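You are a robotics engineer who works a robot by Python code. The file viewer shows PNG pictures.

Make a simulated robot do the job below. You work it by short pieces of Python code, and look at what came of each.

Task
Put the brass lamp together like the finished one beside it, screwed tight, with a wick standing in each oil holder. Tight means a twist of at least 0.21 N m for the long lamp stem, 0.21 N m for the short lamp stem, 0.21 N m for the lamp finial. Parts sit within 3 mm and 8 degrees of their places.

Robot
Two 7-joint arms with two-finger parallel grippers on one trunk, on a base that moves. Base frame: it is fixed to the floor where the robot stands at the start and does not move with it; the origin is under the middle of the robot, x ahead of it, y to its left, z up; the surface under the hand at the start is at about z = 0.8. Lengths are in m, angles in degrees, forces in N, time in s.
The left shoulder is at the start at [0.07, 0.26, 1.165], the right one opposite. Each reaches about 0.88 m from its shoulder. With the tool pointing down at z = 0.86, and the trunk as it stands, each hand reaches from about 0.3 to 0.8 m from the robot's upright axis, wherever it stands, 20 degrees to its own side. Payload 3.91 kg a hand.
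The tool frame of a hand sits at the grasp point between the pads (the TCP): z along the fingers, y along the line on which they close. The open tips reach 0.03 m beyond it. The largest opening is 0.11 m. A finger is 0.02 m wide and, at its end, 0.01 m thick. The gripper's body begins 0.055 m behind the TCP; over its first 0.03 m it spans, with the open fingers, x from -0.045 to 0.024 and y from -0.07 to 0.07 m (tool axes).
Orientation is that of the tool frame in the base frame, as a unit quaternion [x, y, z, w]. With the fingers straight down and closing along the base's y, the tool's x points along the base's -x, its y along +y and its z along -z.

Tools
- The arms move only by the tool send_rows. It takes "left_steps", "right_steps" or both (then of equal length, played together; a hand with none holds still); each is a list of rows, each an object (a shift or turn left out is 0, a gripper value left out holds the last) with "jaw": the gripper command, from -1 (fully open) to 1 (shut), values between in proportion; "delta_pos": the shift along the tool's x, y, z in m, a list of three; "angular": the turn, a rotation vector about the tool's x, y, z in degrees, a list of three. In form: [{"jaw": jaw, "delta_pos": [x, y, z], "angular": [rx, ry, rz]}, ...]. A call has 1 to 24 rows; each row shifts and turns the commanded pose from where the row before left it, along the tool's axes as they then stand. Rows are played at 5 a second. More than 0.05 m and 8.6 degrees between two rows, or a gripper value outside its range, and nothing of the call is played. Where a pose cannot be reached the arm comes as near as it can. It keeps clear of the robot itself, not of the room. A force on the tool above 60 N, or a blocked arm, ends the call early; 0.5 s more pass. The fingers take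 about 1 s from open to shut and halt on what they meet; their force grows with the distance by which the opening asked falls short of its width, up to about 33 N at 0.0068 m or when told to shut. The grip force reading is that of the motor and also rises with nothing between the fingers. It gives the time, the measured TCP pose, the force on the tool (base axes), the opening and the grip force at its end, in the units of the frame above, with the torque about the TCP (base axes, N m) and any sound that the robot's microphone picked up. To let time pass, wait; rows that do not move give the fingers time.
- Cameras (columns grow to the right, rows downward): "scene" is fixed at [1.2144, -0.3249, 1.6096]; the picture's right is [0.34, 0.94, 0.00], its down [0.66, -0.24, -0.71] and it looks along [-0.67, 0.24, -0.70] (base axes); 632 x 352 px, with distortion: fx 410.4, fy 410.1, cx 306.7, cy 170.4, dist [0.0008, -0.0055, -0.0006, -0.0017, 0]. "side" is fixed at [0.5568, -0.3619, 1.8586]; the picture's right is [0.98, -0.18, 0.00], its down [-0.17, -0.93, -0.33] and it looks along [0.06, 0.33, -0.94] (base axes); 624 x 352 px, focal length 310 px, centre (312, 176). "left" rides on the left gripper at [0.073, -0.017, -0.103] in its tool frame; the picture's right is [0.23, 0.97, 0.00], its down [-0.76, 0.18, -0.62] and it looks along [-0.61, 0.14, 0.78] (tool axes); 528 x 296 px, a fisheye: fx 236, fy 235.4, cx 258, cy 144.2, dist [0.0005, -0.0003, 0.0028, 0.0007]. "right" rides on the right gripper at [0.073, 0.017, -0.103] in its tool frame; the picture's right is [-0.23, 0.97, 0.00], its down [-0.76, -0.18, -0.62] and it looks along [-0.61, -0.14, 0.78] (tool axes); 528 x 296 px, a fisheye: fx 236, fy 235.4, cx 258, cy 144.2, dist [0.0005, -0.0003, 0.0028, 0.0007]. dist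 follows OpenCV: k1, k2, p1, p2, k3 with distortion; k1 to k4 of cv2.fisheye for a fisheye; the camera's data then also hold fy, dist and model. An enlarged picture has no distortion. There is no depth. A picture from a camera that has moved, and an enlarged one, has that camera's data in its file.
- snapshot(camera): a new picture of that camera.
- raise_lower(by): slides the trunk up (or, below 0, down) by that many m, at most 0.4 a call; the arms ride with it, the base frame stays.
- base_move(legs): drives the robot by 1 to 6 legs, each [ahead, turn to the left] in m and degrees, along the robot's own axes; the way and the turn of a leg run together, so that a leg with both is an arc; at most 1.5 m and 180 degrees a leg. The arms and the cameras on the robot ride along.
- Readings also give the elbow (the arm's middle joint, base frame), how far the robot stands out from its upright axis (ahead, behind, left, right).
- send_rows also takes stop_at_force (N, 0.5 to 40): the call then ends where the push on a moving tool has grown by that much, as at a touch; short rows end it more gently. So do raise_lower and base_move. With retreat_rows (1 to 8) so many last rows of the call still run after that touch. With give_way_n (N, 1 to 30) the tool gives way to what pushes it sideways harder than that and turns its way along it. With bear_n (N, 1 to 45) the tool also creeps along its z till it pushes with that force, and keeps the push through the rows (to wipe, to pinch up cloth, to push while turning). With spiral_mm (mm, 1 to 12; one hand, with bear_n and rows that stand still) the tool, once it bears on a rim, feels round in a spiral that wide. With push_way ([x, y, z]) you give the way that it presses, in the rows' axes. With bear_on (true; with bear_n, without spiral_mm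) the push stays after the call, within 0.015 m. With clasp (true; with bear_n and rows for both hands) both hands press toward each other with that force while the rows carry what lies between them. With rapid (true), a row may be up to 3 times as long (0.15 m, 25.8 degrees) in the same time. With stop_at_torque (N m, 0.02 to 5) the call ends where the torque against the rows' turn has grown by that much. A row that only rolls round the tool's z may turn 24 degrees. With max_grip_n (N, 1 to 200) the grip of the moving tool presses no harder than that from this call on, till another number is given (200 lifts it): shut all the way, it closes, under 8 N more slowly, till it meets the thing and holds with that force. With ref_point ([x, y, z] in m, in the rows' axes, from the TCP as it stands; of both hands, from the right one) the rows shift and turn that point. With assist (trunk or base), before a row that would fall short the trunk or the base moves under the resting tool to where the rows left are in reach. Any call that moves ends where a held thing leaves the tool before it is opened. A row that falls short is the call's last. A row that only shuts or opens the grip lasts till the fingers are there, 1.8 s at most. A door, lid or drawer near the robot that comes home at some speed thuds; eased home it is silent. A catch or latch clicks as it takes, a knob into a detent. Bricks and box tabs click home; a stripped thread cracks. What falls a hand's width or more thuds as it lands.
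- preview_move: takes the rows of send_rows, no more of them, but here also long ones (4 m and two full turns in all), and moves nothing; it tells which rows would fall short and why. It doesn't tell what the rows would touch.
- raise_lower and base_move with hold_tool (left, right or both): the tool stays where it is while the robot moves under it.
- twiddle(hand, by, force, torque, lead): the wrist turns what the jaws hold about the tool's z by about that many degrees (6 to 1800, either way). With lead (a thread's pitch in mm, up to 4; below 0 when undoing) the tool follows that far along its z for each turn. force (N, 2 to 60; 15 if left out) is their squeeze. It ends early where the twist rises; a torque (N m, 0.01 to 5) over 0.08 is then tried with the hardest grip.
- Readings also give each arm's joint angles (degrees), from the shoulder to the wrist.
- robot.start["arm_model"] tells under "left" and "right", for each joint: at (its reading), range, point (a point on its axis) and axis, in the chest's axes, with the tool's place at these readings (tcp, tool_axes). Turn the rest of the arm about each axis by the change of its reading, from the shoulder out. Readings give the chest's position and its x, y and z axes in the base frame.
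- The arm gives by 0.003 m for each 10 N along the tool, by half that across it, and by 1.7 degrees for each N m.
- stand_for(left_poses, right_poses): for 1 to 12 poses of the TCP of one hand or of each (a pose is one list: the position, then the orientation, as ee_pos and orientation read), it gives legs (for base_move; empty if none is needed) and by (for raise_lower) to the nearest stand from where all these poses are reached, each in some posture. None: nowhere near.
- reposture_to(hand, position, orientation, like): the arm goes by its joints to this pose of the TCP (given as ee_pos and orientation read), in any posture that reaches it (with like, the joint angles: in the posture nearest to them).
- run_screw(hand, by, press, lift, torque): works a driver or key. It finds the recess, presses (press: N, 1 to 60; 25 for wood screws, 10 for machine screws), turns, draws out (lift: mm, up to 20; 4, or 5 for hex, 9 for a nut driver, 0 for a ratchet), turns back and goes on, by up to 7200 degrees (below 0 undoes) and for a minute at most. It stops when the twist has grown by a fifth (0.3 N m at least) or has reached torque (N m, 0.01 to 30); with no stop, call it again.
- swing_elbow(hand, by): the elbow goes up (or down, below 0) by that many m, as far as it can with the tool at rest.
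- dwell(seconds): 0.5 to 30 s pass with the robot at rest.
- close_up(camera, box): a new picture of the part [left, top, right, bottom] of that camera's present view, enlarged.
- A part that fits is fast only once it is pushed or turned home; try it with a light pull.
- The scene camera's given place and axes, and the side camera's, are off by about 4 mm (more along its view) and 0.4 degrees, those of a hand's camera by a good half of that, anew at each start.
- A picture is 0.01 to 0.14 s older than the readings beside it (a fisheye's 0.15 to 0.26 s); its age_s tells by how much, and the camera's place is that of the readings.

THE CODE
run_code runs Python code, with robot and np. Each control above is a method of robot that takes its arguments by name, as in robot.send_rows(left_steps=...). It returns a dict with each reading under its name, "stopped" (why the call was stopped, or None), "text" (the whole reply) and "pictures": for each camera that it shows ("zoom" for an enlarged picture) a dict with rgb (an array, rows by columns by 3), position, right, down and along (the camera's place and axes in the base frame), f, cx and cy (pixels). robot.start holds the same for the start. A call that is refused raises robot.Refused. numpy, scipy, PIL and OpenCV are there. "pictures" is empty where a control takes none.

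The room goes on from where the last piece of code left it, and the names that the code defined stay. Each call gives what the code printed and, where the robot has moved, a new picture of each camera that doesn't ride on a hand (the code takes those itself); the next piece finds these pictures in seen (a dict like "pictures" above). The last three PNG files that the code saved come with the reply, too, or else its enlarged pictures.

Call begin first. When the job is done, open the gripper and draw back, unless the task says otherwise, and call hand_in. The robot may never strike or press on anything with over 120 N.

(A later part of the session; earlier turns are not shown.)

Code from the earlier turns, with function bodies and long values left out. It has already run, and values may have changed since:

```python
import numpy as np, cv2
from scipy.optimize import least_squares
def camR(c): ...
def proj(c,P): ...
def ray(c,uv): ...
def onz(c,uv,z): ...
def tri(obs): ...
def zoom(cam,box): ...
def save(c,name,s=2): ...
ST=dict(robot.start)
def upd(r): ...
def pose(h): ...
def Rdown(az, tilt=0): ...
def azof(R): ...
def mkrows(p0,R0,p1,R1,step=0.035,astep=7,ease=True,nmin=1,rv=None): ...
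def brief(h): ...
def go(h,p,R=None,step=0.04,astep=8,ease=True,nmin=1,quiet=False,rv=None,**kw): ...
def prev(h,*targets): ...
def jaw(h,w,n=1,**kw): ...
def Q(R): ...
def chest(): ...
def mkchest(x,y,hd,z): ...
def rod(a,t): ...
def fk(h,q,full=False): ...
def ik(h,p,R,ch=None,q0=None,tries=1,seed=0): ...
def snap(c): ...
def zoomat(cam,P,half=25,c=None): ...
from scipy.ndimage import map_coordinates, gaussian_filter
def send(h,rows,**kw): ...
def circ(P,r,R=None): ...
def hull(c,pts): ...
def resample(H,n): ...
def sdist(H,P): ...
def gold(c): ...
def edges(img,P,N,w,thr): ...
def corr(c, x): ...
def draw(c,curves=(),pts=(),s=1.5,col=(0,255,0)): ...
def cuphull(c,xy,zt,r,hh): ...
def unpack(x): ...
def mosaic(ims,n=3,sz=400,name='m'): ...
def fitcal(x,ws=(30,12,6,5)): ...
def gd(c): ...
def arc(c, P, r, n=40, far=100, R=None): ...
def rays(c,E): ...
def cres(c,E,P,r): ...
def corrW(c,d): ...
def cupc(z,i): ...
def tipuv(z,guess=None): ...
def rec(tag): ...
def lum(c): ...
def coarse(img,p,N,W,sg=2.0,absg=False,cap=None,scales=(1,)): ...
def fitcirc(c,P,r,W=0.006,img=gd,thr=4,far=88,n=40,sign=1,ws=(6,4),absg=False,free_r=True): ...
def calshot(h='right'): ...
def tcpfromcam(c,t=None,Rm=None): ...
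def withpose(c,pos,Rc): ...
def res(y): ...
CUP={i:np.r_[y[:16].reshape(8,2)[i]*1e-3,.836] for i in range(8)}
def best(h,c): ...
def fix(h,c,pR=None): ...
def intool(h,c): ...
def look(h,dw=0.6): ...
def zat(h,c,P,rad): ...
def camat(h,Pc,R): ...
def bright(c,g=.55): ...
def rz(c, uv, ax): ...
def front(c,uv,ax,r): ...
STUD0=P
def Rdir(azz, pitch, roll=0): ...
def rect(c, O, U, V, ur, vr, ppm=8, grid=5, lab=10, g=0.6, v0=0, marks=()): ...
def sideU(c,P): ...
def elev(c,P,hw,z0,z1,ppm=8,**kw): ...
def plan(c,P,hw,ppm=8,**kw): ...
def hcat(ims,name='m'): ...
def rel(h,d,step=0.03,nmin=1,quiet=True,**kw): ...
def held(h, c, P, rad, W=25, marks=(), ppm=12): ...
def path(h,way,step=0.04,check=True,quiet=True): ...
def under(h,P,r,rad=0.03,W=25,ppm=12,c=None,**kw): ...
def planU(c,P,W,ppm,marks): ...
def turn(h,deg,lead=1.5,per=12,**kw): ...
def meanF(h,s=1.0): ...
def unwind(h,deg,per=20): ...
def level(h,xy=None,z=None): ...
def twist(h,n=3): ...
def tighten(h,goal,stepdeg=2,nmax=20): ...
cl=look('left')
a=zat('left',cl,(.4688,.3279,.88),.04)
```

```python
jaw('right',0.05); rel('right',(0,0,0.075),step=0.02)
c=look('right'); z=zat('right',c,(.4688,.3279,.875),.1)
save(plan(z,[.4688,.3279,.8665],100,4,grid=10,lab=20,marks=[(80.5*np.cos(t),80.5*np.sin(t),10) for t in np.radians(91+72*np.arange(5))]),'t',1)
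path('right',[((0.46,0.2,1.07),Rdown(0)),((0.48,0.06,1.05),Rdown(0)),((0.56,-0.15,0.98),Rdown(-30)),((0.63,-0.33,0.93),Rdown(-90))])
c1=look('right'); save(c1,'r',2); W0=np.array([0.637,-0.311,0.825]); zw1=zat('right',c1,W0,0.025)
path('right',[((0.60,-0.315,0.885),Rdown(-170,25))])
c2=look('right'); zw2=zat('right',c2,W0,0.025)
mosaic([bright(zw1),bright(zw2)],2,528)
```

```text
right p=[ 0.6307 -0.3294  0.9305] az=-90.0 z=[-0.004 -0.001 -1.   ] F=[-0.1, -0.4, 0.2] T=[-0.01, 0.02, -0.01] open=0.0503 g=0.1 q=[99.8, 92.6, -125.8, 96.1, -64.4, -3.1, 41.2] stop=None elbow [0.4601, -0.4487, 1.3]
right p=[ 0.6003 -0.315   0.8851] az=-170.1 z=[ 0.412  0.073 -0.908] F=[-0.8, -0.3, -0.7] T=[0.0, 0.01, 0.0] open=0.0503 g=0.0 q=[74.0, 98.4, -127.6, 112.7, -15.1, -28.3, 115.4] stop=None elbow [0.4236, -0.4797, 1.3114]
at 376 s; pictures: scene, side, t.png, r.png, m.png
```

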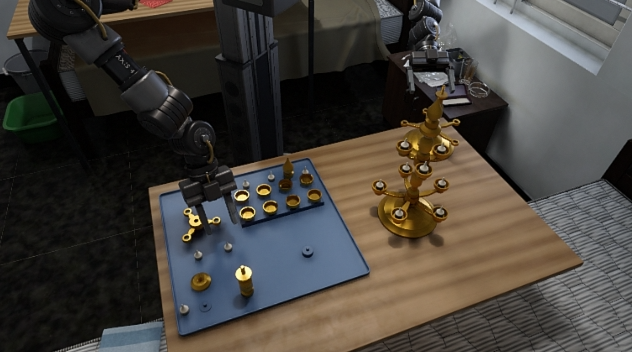

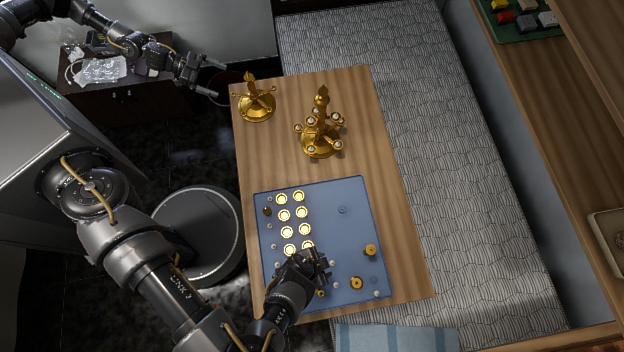

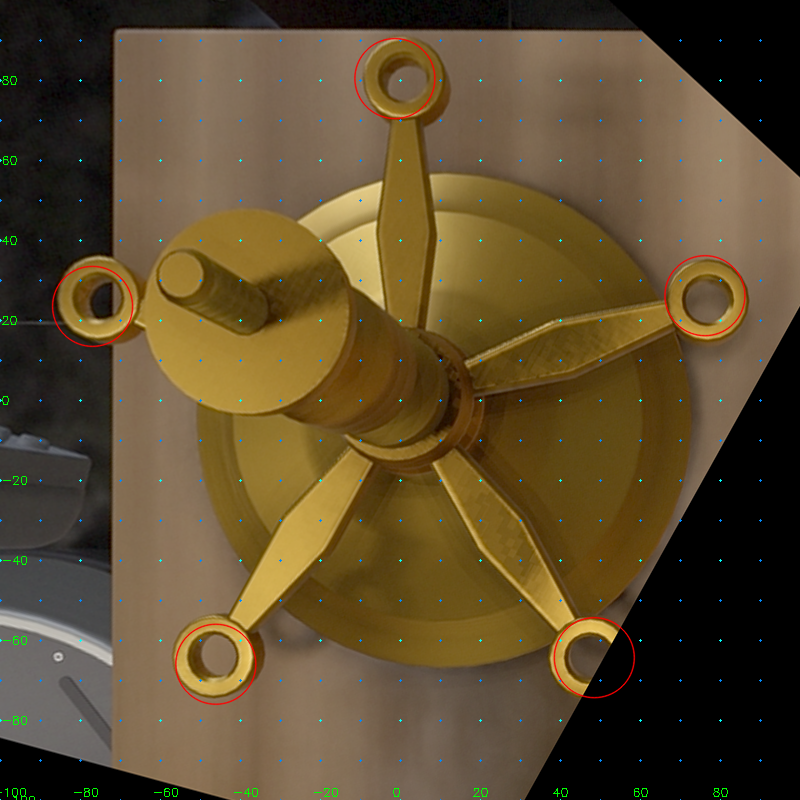

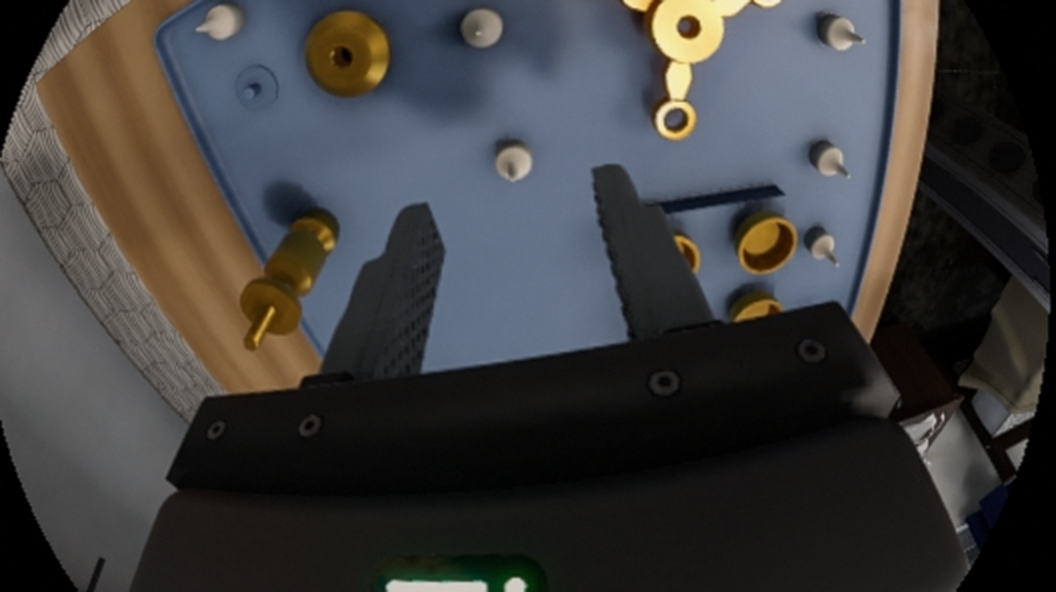

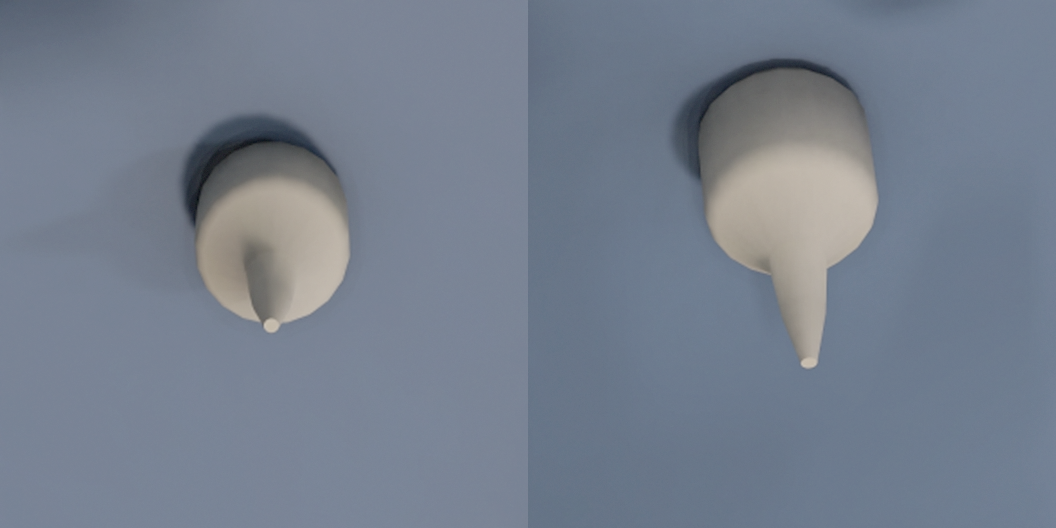

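```python
P,e=tri([(zw1,(271.5,325)),(zw2,(809-528,363))]); print(P,e); WT=P
print('cyl top',rz(zw2,(878-528,200),P),rz(zw2,(706-528,212),P),'neck',rz(zw2,(772-528,270),P),rz(zw2,(827-528,265),P),rz(zw2,(826-528,310),P),rz(zw2,(783-528,312),P))
print('bottom front',front(zw2,(780-528,69),P,.009), front(zw1,(275,141),P,.009))
PROF=[(8.5,804.5),(9,806),(9,818),(3.1,824),(2.3,832),(0.9,838)]
cur=lambda c,P:[proj(c,circ([P[0],P[1],z*1e-3],r*1e-3)) for r,z in PROF]
hcat([draw(bright(zw1),cur(zw1,P),s=1.3),draw(bright(zw2),cur(zw2,P),s=1.3)])
```

```text
[ 0.6365 -0.3104  0.8362] [0.0003 0.0003]
cyl top (np.float64(8.6), np.float64(817.0)) (np.float64(8.9), np.float64(815.8)) neck (np.float64(2.8), np.float64(823.9)) (np.float64(2.7), np.float64(824.2)) (np.float64(2.0), np.float64(829.8)) (np.float64(2.2), np.float64(829.4))
bottom front [ 0.6275 -0.3105  0.8061] [ 0.6342 -0.3191  0.8074]
at 376 s; pictures: m.png
```

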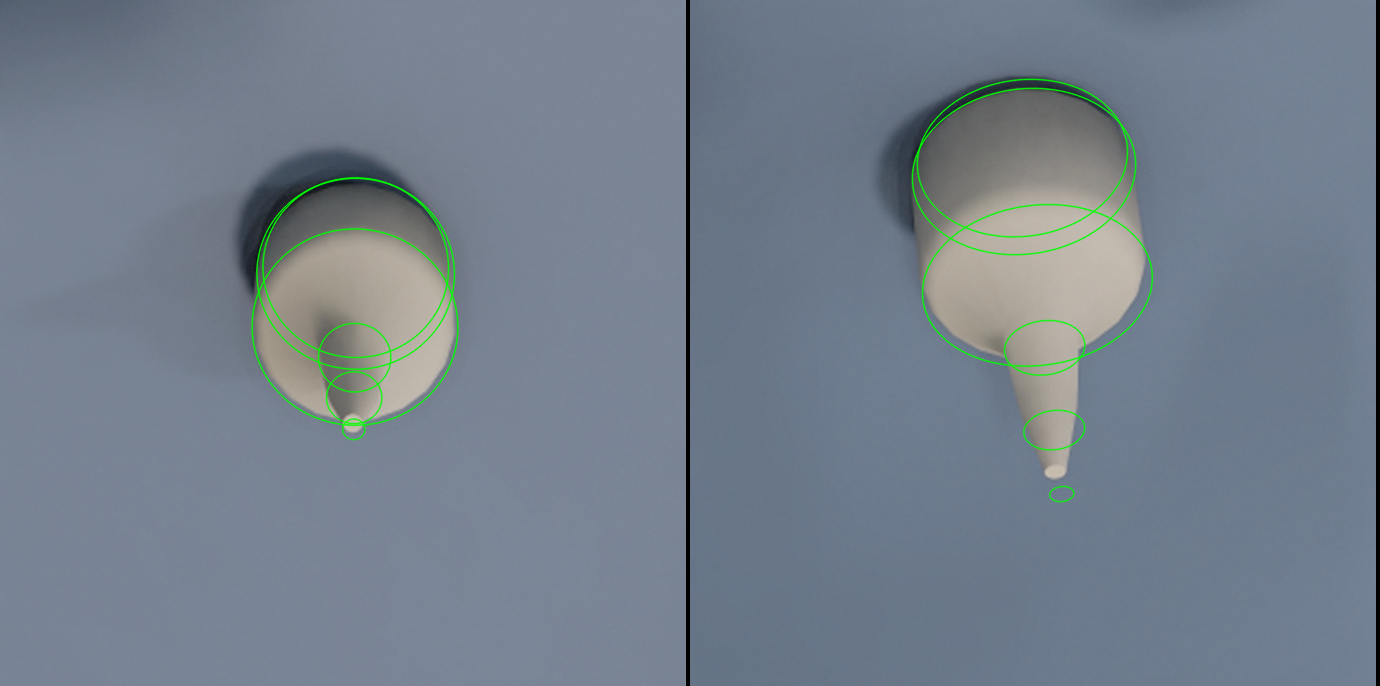

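```python
def center(h,P,r,z,R=None,maxoff=0.008,rad=None,step=0.012,minpts=12,tool=(0,0),**kw):
    # look, find the rim, then move so that the tool axis (plus an offset in tool x,y) meets it, ending at height z
    o,O,im,zz=under(h,np.array(P,float),r,rad=rad or r*2+.006,W=int(r*1e3+8),ppm=200/(r*1e3+8),**kw)
    if not o or o[3]<minpts or abs(o[1]-r)>0.06*r+0.0002 or np.linalg.norm((o[0]-O)[:2])>maxoff:
        hcat([im,bright(zz['rgb'])]); raise RuntimeError('rim not found')
    p,Rr=zz['tcp']; d=o[0]-O-Rr@np.array([tool[0],tool[1],0]); d[2]=z-p[2]
    p0,R0=pose(h); go(h,p0+d,R0 if R is None else R,step=step,quiet=True)
    return o[0],im
jaw('right',0.03)
R=Rdown(-90); Wp=np.array([WT[0],WT[1],.8165])
path('right',[((0.62,-0.31,0.92),Rdown(-150)),((*Wp[:2],0.885),R)])
Wp,im1=center('right',Wp,.00875,0.868,R)
Wp,im2=center('right',Wp,.00875,0.855)
o,O,im3,z=under('right',Wp,.00875,W=17)
jaw('right',0.002,n=2); print(brief('right'))
rel('right',(0,0,0.025),step=0.012); c=look('right'); print(brief('right'))
zt,im4=held('right',c,(0,0,0.0385),0.025,W=17,marks=[(0,0,8.75),(0,0,.3)])
mosaic([im1,im2,im3,im4,bright(zt['rgb'])],3,420)
```

```text
right p=[ 0.6363 -0.31    0.8827] az=-89.8 z=[-0.001 -0.001 -1.   ] F=[0.2, 0.3, -0.1] T=[0.03, 0.01, 0.01] open=0.0304 g=0.2 q=[72.2, 85.9, -109.8, 92.3, -52.5, -2.7, 43.8] stop=None elbow [0.4858, -0.4218, 1.2932]
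fit [ 0.6368 -0.3102  0.8165] 8.75 36 offset mm [-0.1 -0.2  0. ] tcp [ 0.6368 -0.3098  0.8832] [ 0.001 -0.002 -1.   ]
fit [ 0.6371 -0.3096  0.8165] 8.76 33 offset mm [0.  1.3 0. ] tcp [ 0.637  -0.3108  0.8687] [ 0.001 -0.001 -1.   ]
fit [ 0.6367 -0.3103  0.8165] 8.73 31 offset mm [ 1.1 -1.3  0. ] tcp [ 0.6355 -0.3089  0.8552] [ 0.001 -0.002 -1.   ]
right p=[ 0.6358 -0.309   0.8547] az=-89.8 z=[ 0.001 -0.001 -1.   ] F=[-0.6, -0.2, 1.3] T=[-0.02, 0.0, 0.0] open=0.0035 g=32.4 q=[66.0, 82.2, -110.6, 88.3, -45.5, -2.1, 44.1] stop=None
right p=[ 0.6356 -0.3108  0.8803] az=-89.8 z=[ 0.001 -0.001 -1.   ] F=[1.1, -0.4, 0.1] T=[0.0, -0.02, 0.0] open=0.0035 g=32.8 q=[68.6, 84.8, -108.2, 91.2, -50.5, -2.8, 43.9] stop=None
at 387 s; pictures: scene, side, m.png
```

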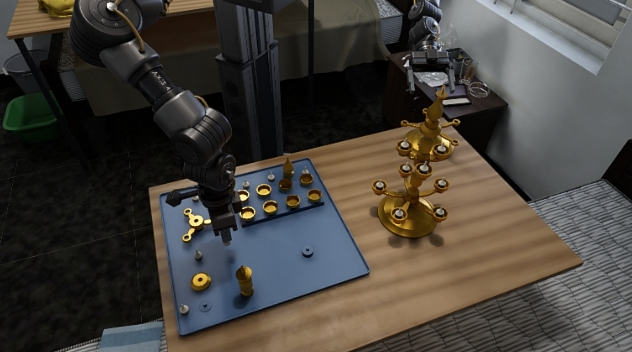

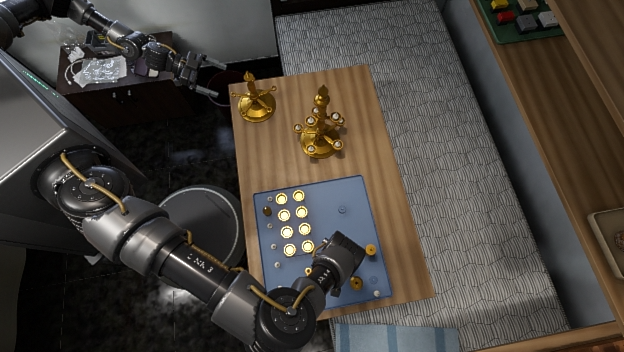

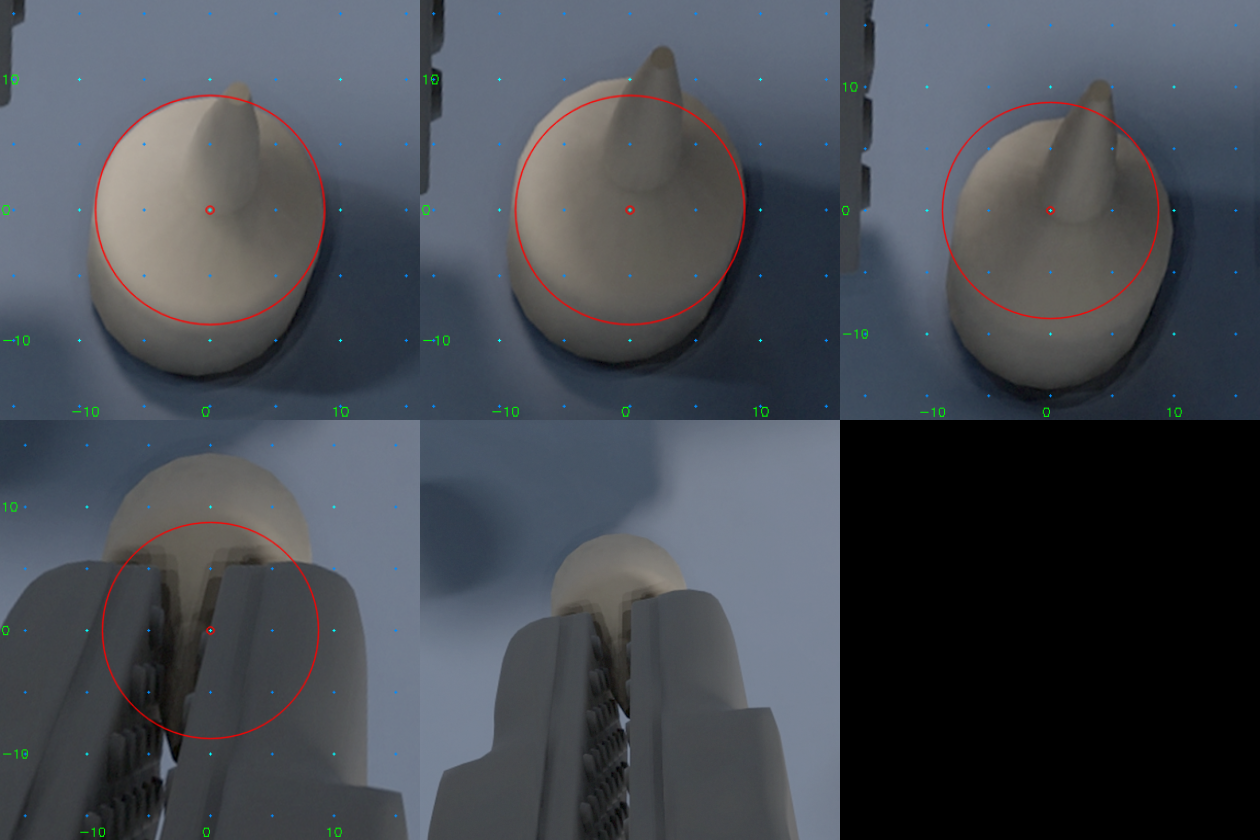

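```python
def arc(c,P,r,n=40,far=100,R=None):
    P=np.array(P,float); d=P-c['position']
    if far<0: d=-d; far=-far
    a=np.arctan2(d[1],d[0])+np.radians(np.linspace(-far,far,n)); U=np.stack([np.cos(a),np.sin(a),0*a],1); V=np.stack([-np.sin(a),np.cos(a),0*a],1)
    p=proj(c,P+r*U); T=proj(c,P+r*U+1e-4*V)-p; N=np.stack([T[:,1],-T[:,0]],1); N/=np.linalg.norm(N,axis=1)[:,None]
    N*=np.sign(np.sum(N*(p-proj(c,P)),1))[:,None]; return p,N
def wickfoot(c):
    zt,im=held('right',c,(0,0,0.049),0.022,W=17,marks=[(0,0,8.6),(0,0,.3)])
    o=fitcirc(zt,(0,0,0.049),0.0086,far=-70,W=0.004,free_r=False); print('  wick foot in tool',None if not o else ((o[0]*1e3).round(1),o[3]))
    return (o[0][:2] if o and o[3]>20 else None),im
off,im0=wickfoot(c)
path('right',[((0.63,-0.30,0.905),R),((*CUP[4][:2],0.905),R),((*CUP[4][:2],0.892),R)])
o,O,im1,z=under('right',CUP[4],.0184,rad=.035,W=26,ppm=8,far=110)
mosaic([im0,im1,draw(bright(z),[],o[2],1)],3,420)
```

```text
wick foot in tool (array([ 1.5, -1.2, 49. ]), np.int64(39))
right p=[ 0.5688 -0.2453  0.8911] az=-89.7 z=[ 0.003  0.    -1.   ] F=[-0.2, 0.3, 0.3] T=[-0.02, 0.0, 0.02] open=0.0035 g=33.1 q=[67.0, 84.7, -105.3, 110.4, -54.2, -14.6, 59.4] stop=None elbow [0.4918, -0.4209, 1.2961]
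fit [ 0.5676 -0.2457  0.836 ] 18.25 20 offset mm [-1.7 -0.3  0. ] tcp [ 0.5692 -0.2453  0.8912] [ 0.003 -0.001 -1.   ]
at 391 s; pictures: scene, side, m.png
```

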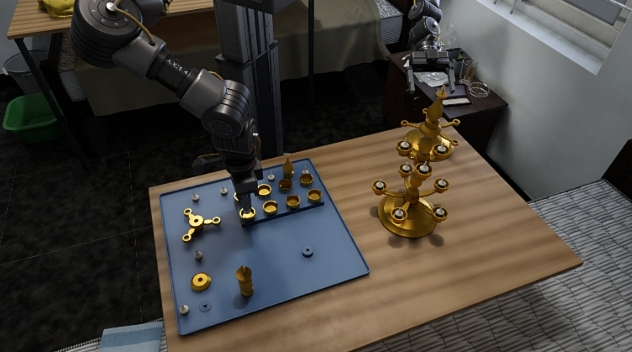

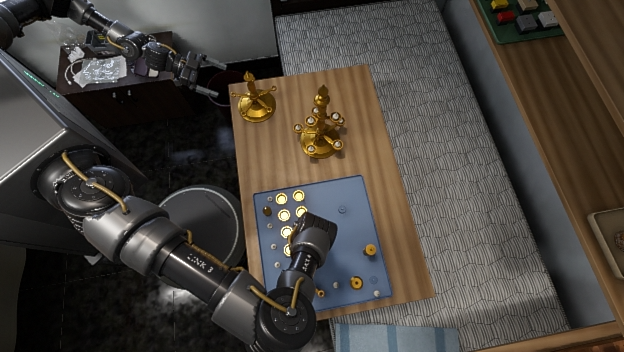

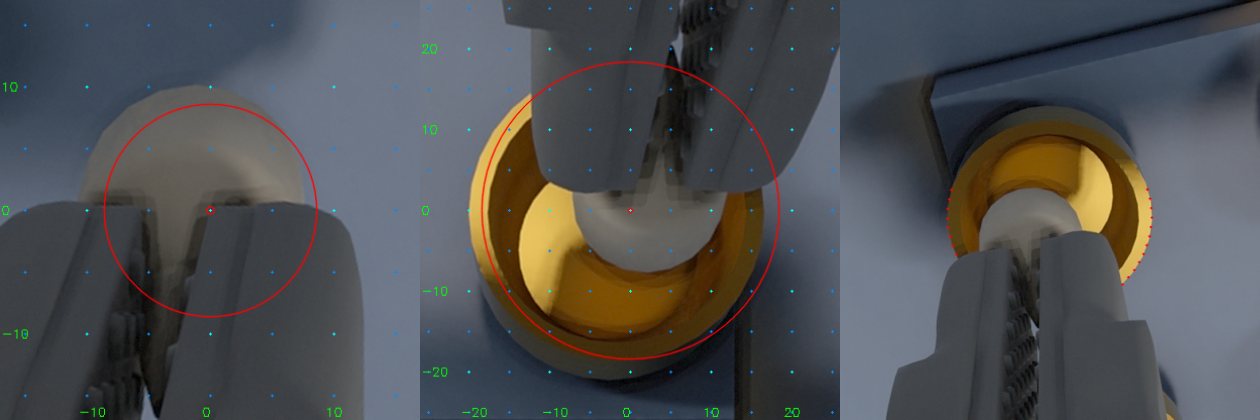

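```python
Cp,im1=center('right',CUP[4],.0184,0.882,rad=.035,tool=off,far=110)
r=rel('right',(0,0,-0.010),step=0.001,ease=False,stop_at_force=2.5,quiet=False)
o,O,im2,z=under('right',CUP[4],.0184,rad=.035,W=26,ppm=8,far=110)
jaw('right',0.022); rel('right',(0,0,0.03),step=0.012)
c=look('right'); z3=zat('right',c,CUP[4],0.03); o=fitcirc(z3,CUP[4],.0184); Cc=o[0]
mosaic([im1,im2,plan(z3,Cc,24,9,marks=[(0,0,18.4)]),plan(z3,Cc+[0,0,.0015],24,9,marks=[(0,0,8.75)]),plan(z3,Cc+[0,0,.0215],24,9,marks=[(0,0,.9),(0,0,3)])],3,420)
```

```text
fit [ 0.5677 -0.2457  0.836 ] 18.23 20 offset mm [-1.7 -0.5  0. ] tcp [ 0.5692 -0.2452  0.8913] [ 0.003 -0.001 -1.   ]
STOPPED stopped in row 10 (right hand): the force on the tool changed by as much as was asked; the commanded pose now lies on the row's line, as far along as the tool got
right p=[ 0.5675 -0.2442  0.8748] az=-89.7 z=[ 0.003  0.    -1.   ] F=[-1.2, 0.8, -0.1] T=[0.02, 0.02, -0.01] open=0.0035 g=33.2 q=[64.7, 83.2, -106.2, 108.8, -51.0, -15.2, 58.9] stop=stopped in row 10 (right hand): the force on the tool changed by as much as was asked; the commanded pose now lies on the row's line, as far along as the tool got
fit [ 0.5685 -0.2463  0.836 ] 18.16 19 offset mm [ 1.1 -2.4  0. ] tcp [ 0.5673 -0.2438  0.8747] [ 0.003 -0.001 -1.   ]
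at 398 s; pictures: scene, side, m.png
```

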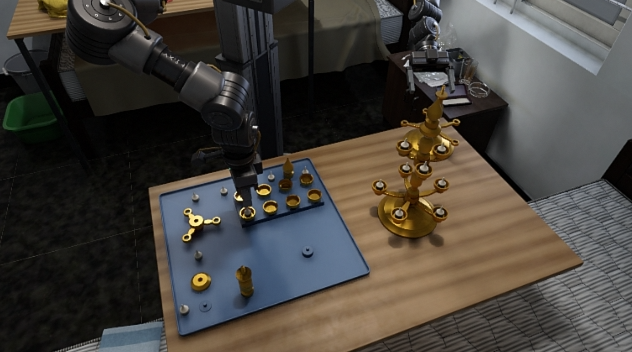

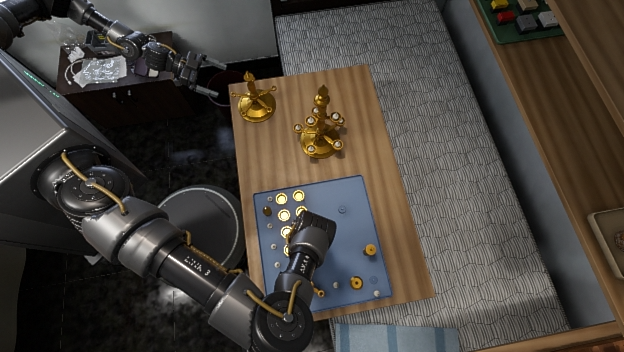

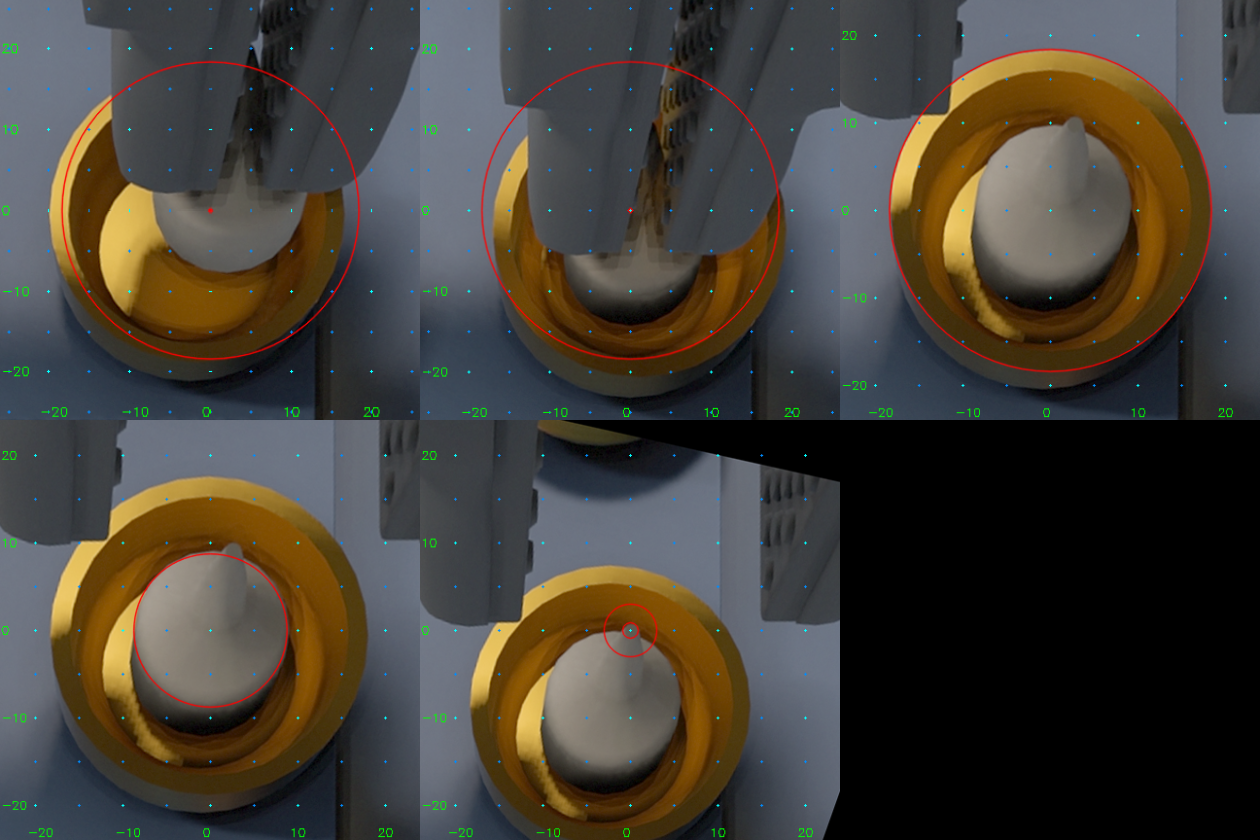

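```python
WK={'w2':onz(c1,(482/2,28/2),.815),'w3':np.array([0.757,-0.4255,.815]),'we':onz(c1,(834/2,31/2),.815),'wd':onz(c1,(826/2,157/2),.815),'wc':np.array([0.459,-0.224,.815]),'wb':np.array([0.456,-0.1545,.815]),'wa':np.array([0.469,-0.062,.815])}
print(WK)
def pickwick(P,az):
    R=Rdown(az); p0,R0=pose('right'); P=np.array([P[0],P[1],.8165]); jaw('right',0.03)
    path('right',[((*p0[:2],max(0.925,p0[2])),R0),((*P[:2],0.925),R),((*P[:2],0.885),R)])
    P,im=center('right',P,.00875,0.873,R,W2=None) if False else center('right',P,.00875,0.873,R)
    o,O,im2,z=under('right',P,.00875,W=17); d=np.zeros(3)
    if o and o[3]>15 and abs(o[1]-.00875)<.0005: d=o[0]-O
    d[2]=0.855-z['tcp'][0][2]
    jaw('right',0.018)
    r=rel('right',d,step=0.004,ease=False,stop_at_force=4)
    if r['stopped']: raise RuntimeError('touch on the way down')
    jaw('right',0.002,n=2); w=ST['right_opening']; print('  grip',w,ST['right_grasp_force'])
    rel('right',(0,0,0.025),step=0.012)
    if not 0.002<w<0.007: raise RuntimeError('grip')
    off,im3=wickfoot(look('right'))
    if off is None: mosaic([im,im2,im3]); raise RuntimeError('foot')
    return off,im3
def setwick(i,az,off):
    R=Rdown(az); p0,R0=pose('right'); Cq=CUP[i]
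    path('right',[((*p0[:2],0.93),R0),((*Cq[:2],0.93),R),((*Cq[:2],0.893),R)],step=0.03)
    Cp,im1=center('right',Cq,.0183,0.882,rad=.035,tool=off,far=110)
    r=rel('right',(0,0,-0.011),step=0.001,ease=False,stop_at_force=2.5); print('  down at',pose('right')[0][2],bool(r['stopped']))
    if pose('right')[0][2]>0.8785: raise RuntimeError('stopped high')
    jaw('right',0.022); rel('right',(0,0,0.035),step=0.012)
    c=look('right'); z3=zat('right',c,Cq,0.03); o=fitcirc(z3,Cq,.0184); Cc=o[0]
    return plan(z3,Cc+[0,0,.0015],24,9,marks=[(0,0,8.75)])
_send=send
def send(h,rows,**kw):
    r=None
    for i in range(0,len(rows),24):
        r=upd(robot.send_rows(**{h+'_steps':rows[i:i+24]},**kw)); bad=False
        for l in r['text'].split('\n'):
            if any(w in l for w in ('short','sound','heard','click','thud','crack','reach')): print('  NOTE:',l)
            if 'out of reach' in l: bad=True
        if r['stopped']:
            if 'as was asked' not in r['stopped']: print('STOPPED',r['stopped'])
            break
        if bad: raise RuntimeError('fell short')
    return r
ims=[]
for w,i,a1,a2 in [('w2',5,-90,-90),('w3',6,-90,-90)]:
    off,im=pickwick(WK[w],a1); ims.append(im); ims.append(setwick(i,a2,off))
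mosaic(ims,4,330)
```

```text
{'w2': array([ 0.6352, -0.3781,  0.815 ]), 'w3': array([ 0.757 , -0.4255,  0.815 ]), 'we': array([ 0.4618, -0.3572,  0.815 ]), 'wd': array([ 0.4636, -0.2854,  0.815 ]), 'wc': array([ 0.459, -0.224,  0.815]), 'wb': array([ 0.456 , -0.1545,  0.815 ]), 'wa': array([ 0.469, -0.062,  0.815])}
right p=[ 0.6366 -0.3771  0.8838] az=-90.3 z=[ 0.  0. -1.] F=[0.2, -0.5, 0.5] T=[0.03, 0.02, 0.02] open=0.0303 g=0.1 q=[60.6, 89.5, -103.3, 85.3, -47.4, 2.9, 35.6] stop=None elbow [0.4702, -0.4403, 1.3076]
fit [ 0.6356 -0.3787  0.8165] 8.77 36 offset mm [-0.9 -1.4  0. ] tcp [ 0.6365 -0.3772  0.8835] [ 0.001 -0.002 -1.   ]
fit [ 0.636  -0.3795  0.8165] 8.69 36 offset mm [ 0.2 -0.6  0. ] tcp [ 0.6358 -0.3788  0.8722] [ 0.    -0.002 -1.   ]
  grip 0.0036 33.2
  wick foot in tool (array([ 0.8,  0.3, 49. ]), np.int64(39))
right p=[ 0.5668 -0.1872  0.8919] az=-90.3 z=[ 0.001 -0.001 -1.   ] F=[-1.1, -0.2, 0.1] T=[-0.02, -0.01, 0.02] open=0.0036 g=33.0 q=[63.6, 77.8, -97.6, 112.5, -60.3, -17.4, 69.1] stop=None elbow [0.5179, -0.3841, 1.2744]
fit [ 0.5688 -0.1887  0.836 ] 18.17 19 offset mm [ 1.5 -0.7  0. ] tcp [ 0.5672 -0.1879  0.8925] [ 0.002 -0.001 -1.   ]
  down at 0.8759 True
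right p=[ 0.7568 -0.4249  0.8837] az=-90.2 z=[ 0.004  0.001 -1.   ] F=[-0.2, 0.0, -0.5] T=[-0.02, -0.04, 0.0] open=0.0307 g=0.1 q=[61.0, 67.6, -104.0, 28.4, -57.2, 28.8, 9.6] stop=None elbow [0.5417, -0.3332, 1.2381]
fit [ 0.757  -0.4266  0.8165] 8.75 36 offset mm [-0.5 -2.   0. ] tcp [ 0.7571 -0.4248  0.8839] [ 0.005  0.001 -1.   ]
fit [ 0.7571 -0.4262  0.8165] 8.72 36 offset mm [0.  0.1 0. ] tcp [ 0.757  -0.4259  0.8729] [ 0.002 -0.006 -1.   ]
  grip 0.0039 32.8
  wick foot in tool (array([ 0.7,  0.3, 49. ]), np.int64(40))
right p=[ 0.5674 -0.1305  0.8923] az=-89.8 z=[ 0.003  0.    -1.   ] F=[0.6, 0.3, 0.1] T=[0.04, 0.0, 0.04] open=0.0039 g=33.0 q=[62.0, 69.9, -91.3, 111.6, -67.1, -18.9, 76.4] stop=None elbow [0.5422, -0.3425, 1.2516]
fit [ 0.567  -0.1293  0.836 ] 18.24 19 offset mm [-0.8  0.7  0. ] tcp [ 0.5677 -0.1299  0.8925] [ 0.003 -0.001 -1.   ]
  down at 0.8748 True
at 442 s; pictures: scene, side, m.png
```

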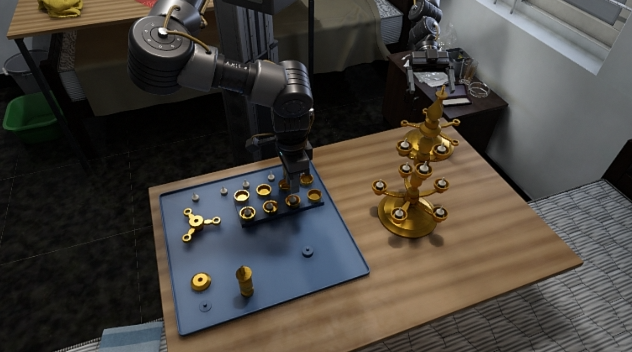

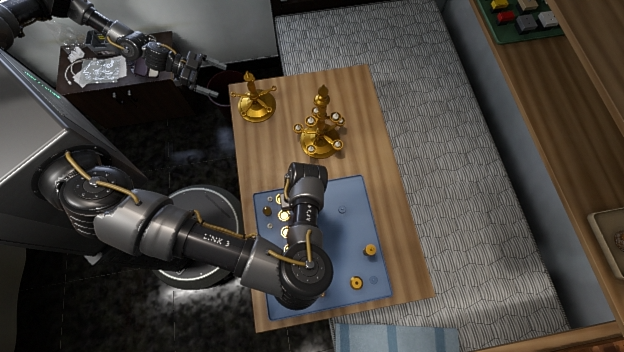

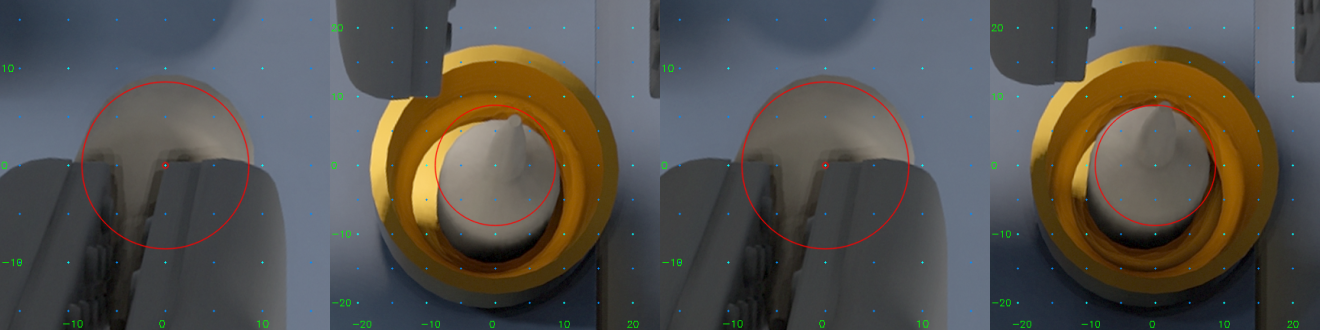

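```python
def multifit(c,P,specs,ws=(7,4,3),fitz=False):
    # specs: (radius, dz, far, image, sign (0: either), threshold)
    P=np.array(P,float)
    for w in ws:
        Es=[]
        for r,dz_,far,img,sg,thr in specs:
            p,N=arc(c,P+[0,0,dz_],r,40,far); I=img(c)
            if sg==0:
                E=[]
                for a,b in zip(p,N):
                    cand=[(abs(map_coordinates(I,[[e[1]-1.5*b[1]],[e[0]-1.5*b[0]]],order=1)[0]-map_coordinates(I,[[e[1]+1.5*b[1]],[e[0]+1.5*b[0]]],order=1)[0]),e) for s_ in (1,-1) for e in edges(I*s_,a[None],b[None],w,thr)]
                    if cand: E.append(max(cand,key=lambda t:t[0])[1])
                E=np.array(E).reshape(-1,2)
            else: E=edges(I*sg,p,N,w,thr)
            Es.append(E)
        f=lambda d:np.concatenate([cres(c,E,P+np.array([d[0],d[1],d[2]*fitz])*1e-3+[0,0,s[1]],s[0]) for E,s in zip(Es,specs) if len(E)]+[[d[2]*.1]])
        s=least_squares(f,np.zeros(3),loss='cauchy',f_scale=.15 if w<6 else .4); P=P+np.array([s.x[0],s.x[1],s.x[2]*fitz])*1e-3
    E=np.vstack(Es); ok=np.abs(s.fun[:-1])<.2
    return P,E[ok],ok.sum()
def fitcup(z,P,fitz=False):
    o=fitcirc(z,P,.01835,far=110,free_r=False)
    return multifit(z,o[0],[(.01835,0,115,gd,1,4),(.0159,0,-80,lum,0,3)],fitz=fitz)
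def wickin(z,Cc):
    o=fitcirc(z,Cc+[0,0,.0015],.00875,img=blue,W=0.004,free_r=False,thr=4); return o
def blue(c):
    if 'blue' not in c: c['blue']=gaussian_filter(np.sqrt(c['rgb'][...,2].astype(float)+2)*16,0.7)
    return c['blue']
def checkcup(Cq,c=None,h='right'):
    if c is None: c=look(h)
    z=zat(h,c,Cq,0.03); Cc,E,n=fitcup(z,Cq); o=wickin(z,Cc)
    d=(o[0]-Cc)*1e3 if o else None; print('  cup',Cc,n,'wick off',None if d is None else (d[:2].round(1),o[3]))
    return Cc,d,draw(bright(z),[],np.vstack([E,o[2]]) if o else E,1)
R=Rdown(-90); path('right',[((*CUP[5][:2],0.91),R)])
Cc,d,im=checkcup(CUP[5]); Cc6,d6,im6=checkcup(CUP[4]); mosaic([im,im6],2,528)
```

```text
right p=[ 0.5675 -0.1868  0.9096] az=-89.8 z=[ 0.003  0.    -1.   ] F=[-0.1, 0.7, 1.2] T=[0.0, 0.03, 0.02] open=0.0216 g=0.1 q=[60.2, 79.0, -89.8, 114.1, -65.1, -16.8, 70.0] stop=None elbow [0.518, -0.3887, 1.2791]
  cup [ 0.5674 -0.1874  0.836 ] 73 wick off (array([ 0.7, -2. ]), np.int64(32))
  cup [ 0.5675 -0.245   0.836 ] 56 wick off (array([0.3, 0.3]), np.int64(40))
at 445 s; pictures: scene, side, m.png
```

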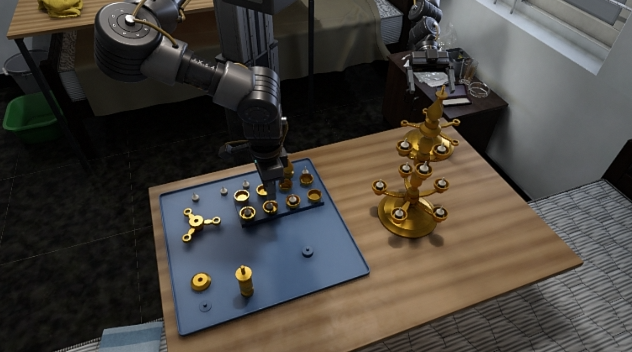

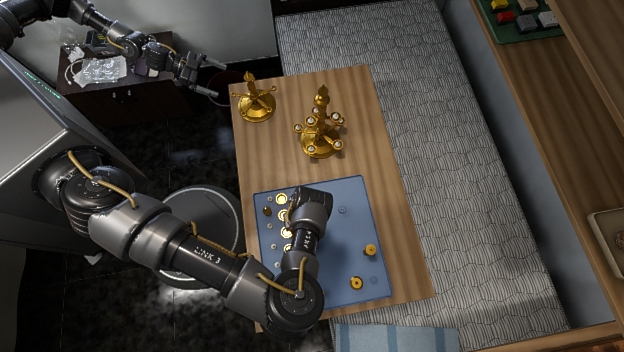

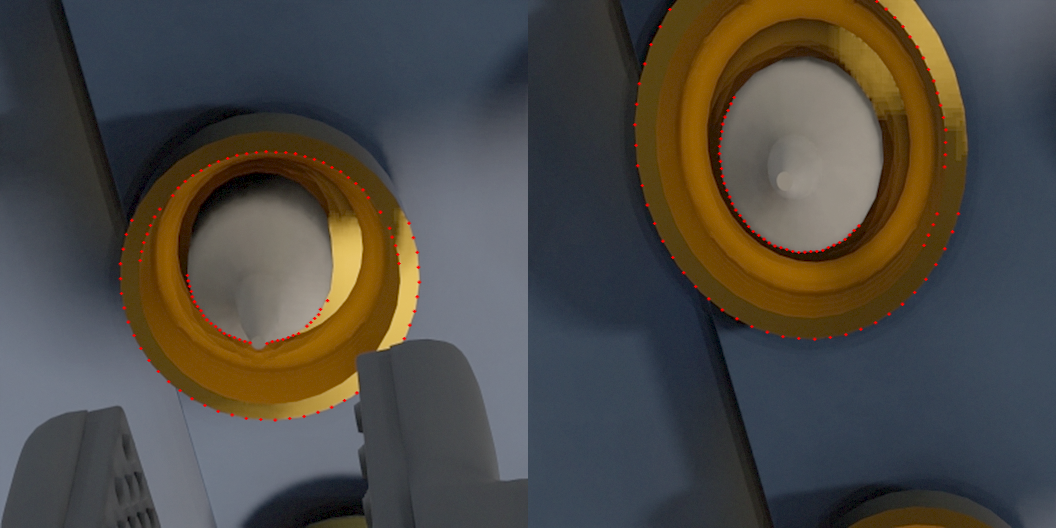

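```python
def cupoff(Cq,tool=(0,0),h='right'):
    c=look(h); z=zat(h,c,Cq,0.032); Cc,E,n=fitcup(z,Cq); p,R=c['tcp']
    O=p+R[:,2]*(Cq[2]-p[2])/R[2,2]+R@np.array([tool[0],tool[1],0]); d=Cc-O; d[2]=0
    print('  cup off',(d[:2]*1e3).round(1),n,'z',p[2].round(4))
    if n<25 or np.linalg.norm(d)>.007: save(draw(bright(z),[],E,1.5),'m',1); raise RuntimeError('cup fit')
    return d,p
def lowerwick(Cq,off,zdown):
    for k in range(3):
        d,p=cupoff(Cq,off)
        if np.linalg.norm(d)<0.0006 and p[2]<zdown+.006: break
        d[2]=min(0,zdown+.004-p[2]); rel('right',d,step=0.005)
    r=rel('right',(0,0,-0.008),step=0.001,ease=False,stop_at_force=2.5); print('  down at',pose('right')[0][2],bool(r['stopped']))
    if pose('right')[0][2]>zdown+.0035: raise RuntimeError('stopped high')
    jaw('right',0.022); rel('right',(0,0,0.035),step=0.012)
    return checkcup(Cq)
def setwick(i,az,off):
    R=Rdown(az); p0,R0=pose('right'); Cq=CUP[i]
    path('right',[((*p0[:2],0.93),R0),((*Cq[:2],0.93),R),((*Cq[:2],0.891),R)],step=0.03)
    return lowerwick(Cq,off,0.875)[2]
p,_=pose('right'); dd,p=cupoff(CUP[5]); dd=dd+np.array([d[0],d[1],0])*1e-3; dd[2]=0.8755-p[2]
rel('right',dd,step=0.005,ease=False,stop_at_force=4,quiet=False)
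jaw('right',0.002,n=2); print(ST['right_opening']); rel('right',(0,0,0.017),step=0.008)
off,im=wickfoot(look('right'))
Cc,d,im2=lowerwick(CUP[5],off,0.875); mosaic([im,im2],2,400)
```

```text
cup off [-0.9 -1. ] 72 z 0.9092
right p=[ 0.5687 -0.1908  0.8755] az=-89.8 z=[ 0.003  0.    -1.   ] F=[-0.6, 0.6, -0.3] T=[0.02, -0.03, 0.01] open=0.0216 g=0.1 q=[56.1, 77.1, -91.2, 109.7, -59.2, -18.1, 66.2] stop=None
0.0039
  wick foot in tool None
Traceback (most recent call last):
  File "code67", line 25, in <module>
    Cc,d,im2=lowerwick(CUP[5],off,0.875); mosaic([im,im2],2,400)
             ~~~~~~~~~^^^^^^^^^^^^^^^^^^
  File "code67", line 10, in lowerwick
    d,p=cupoff(Cq,off)
        ~~~~~~^^^^^^^^
  File "code67", line 4, in cupoff
    O=p+R[:,2]*(Cq[2]-p[2])/R[2,2]+R@np.array([tool[0],tool[1],0]); d=Cc-O; d[2]=0
                                               ~~~~^^^
TypeError: 'NoneType' object is not subscriptable
at 450 s; pictures: scene, side, 718_zoom.png, 724_zoom.png, 727_zoom.png
```

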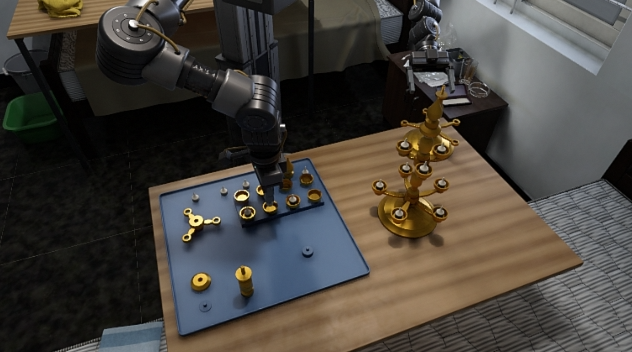

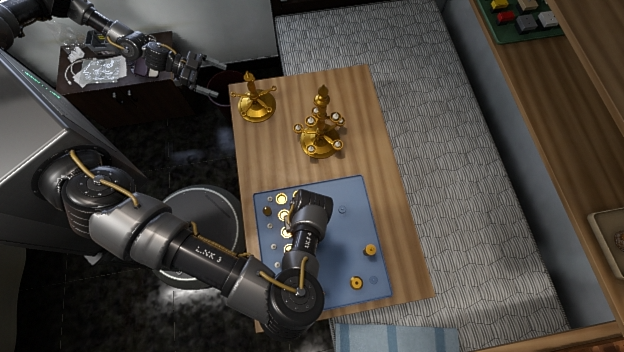

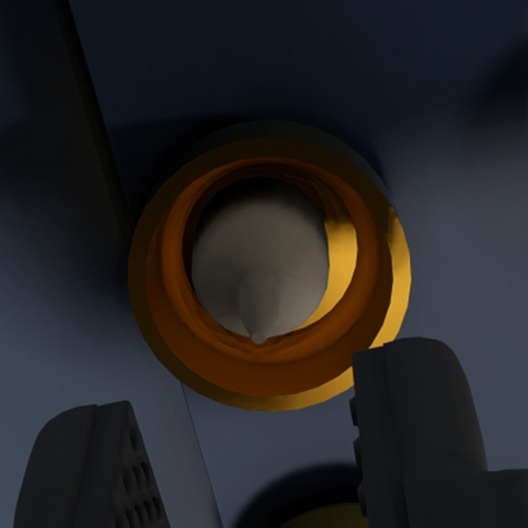

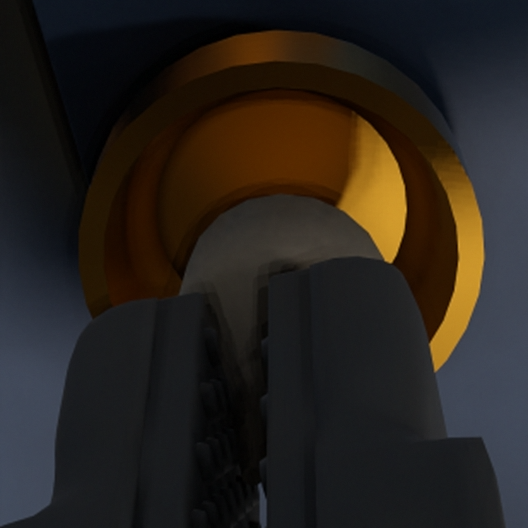

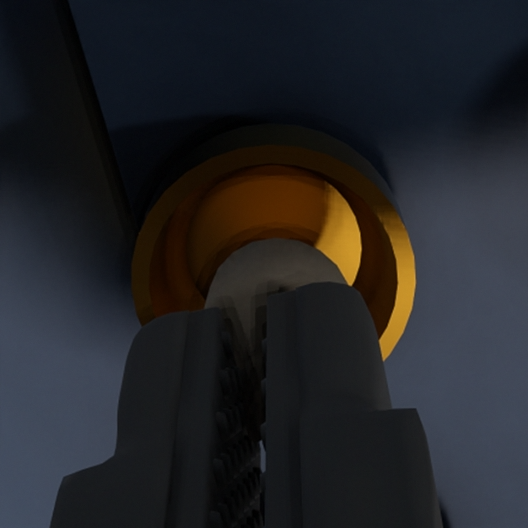

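```python
def wickfoot(c):
    zt,im=held('right',c,(0,0,0.049),0.022,W=17,marks=[(0,0,8.6),(0,0,.3)]); best_=None
    for img in (gd,blue):
        o=fitcirc(zt,(0,0,0.049),0.0086,far=-70,W=0.004,free_r=False,img=img)
        if o and (best_ is None or o[3]>best_[3]): best_=o
    o=best_; print('  wick foot in tool',None if not o else ((o[0]*1e3).round(1),o[3]))
    return (o[0][:2] if o and o[3]>20 else None),im
off,im=wickfoot(look('right'))
Cc,d,im2=lowerwick(CUP[5],off,0.875); mosaic([im,im2],2,400)
```

```text
wick foot in tool (array([-1.1,  1.2, 49. ]), np.int64(39))
  cup off [0.7 1.2] 55 z 0.8934
  cup off [-0.4  1.5] 50 z 0.8788
  cup off [-0.3 -1.1] 47 z 0.8781
  down at 0.8747 True
  cup [ 0.5678 -0.186   0.836 ] 68 wick off (array([-0.3, -0.4]), np.int64(33))
at 459 s; pictures: scene, side, m.png
```

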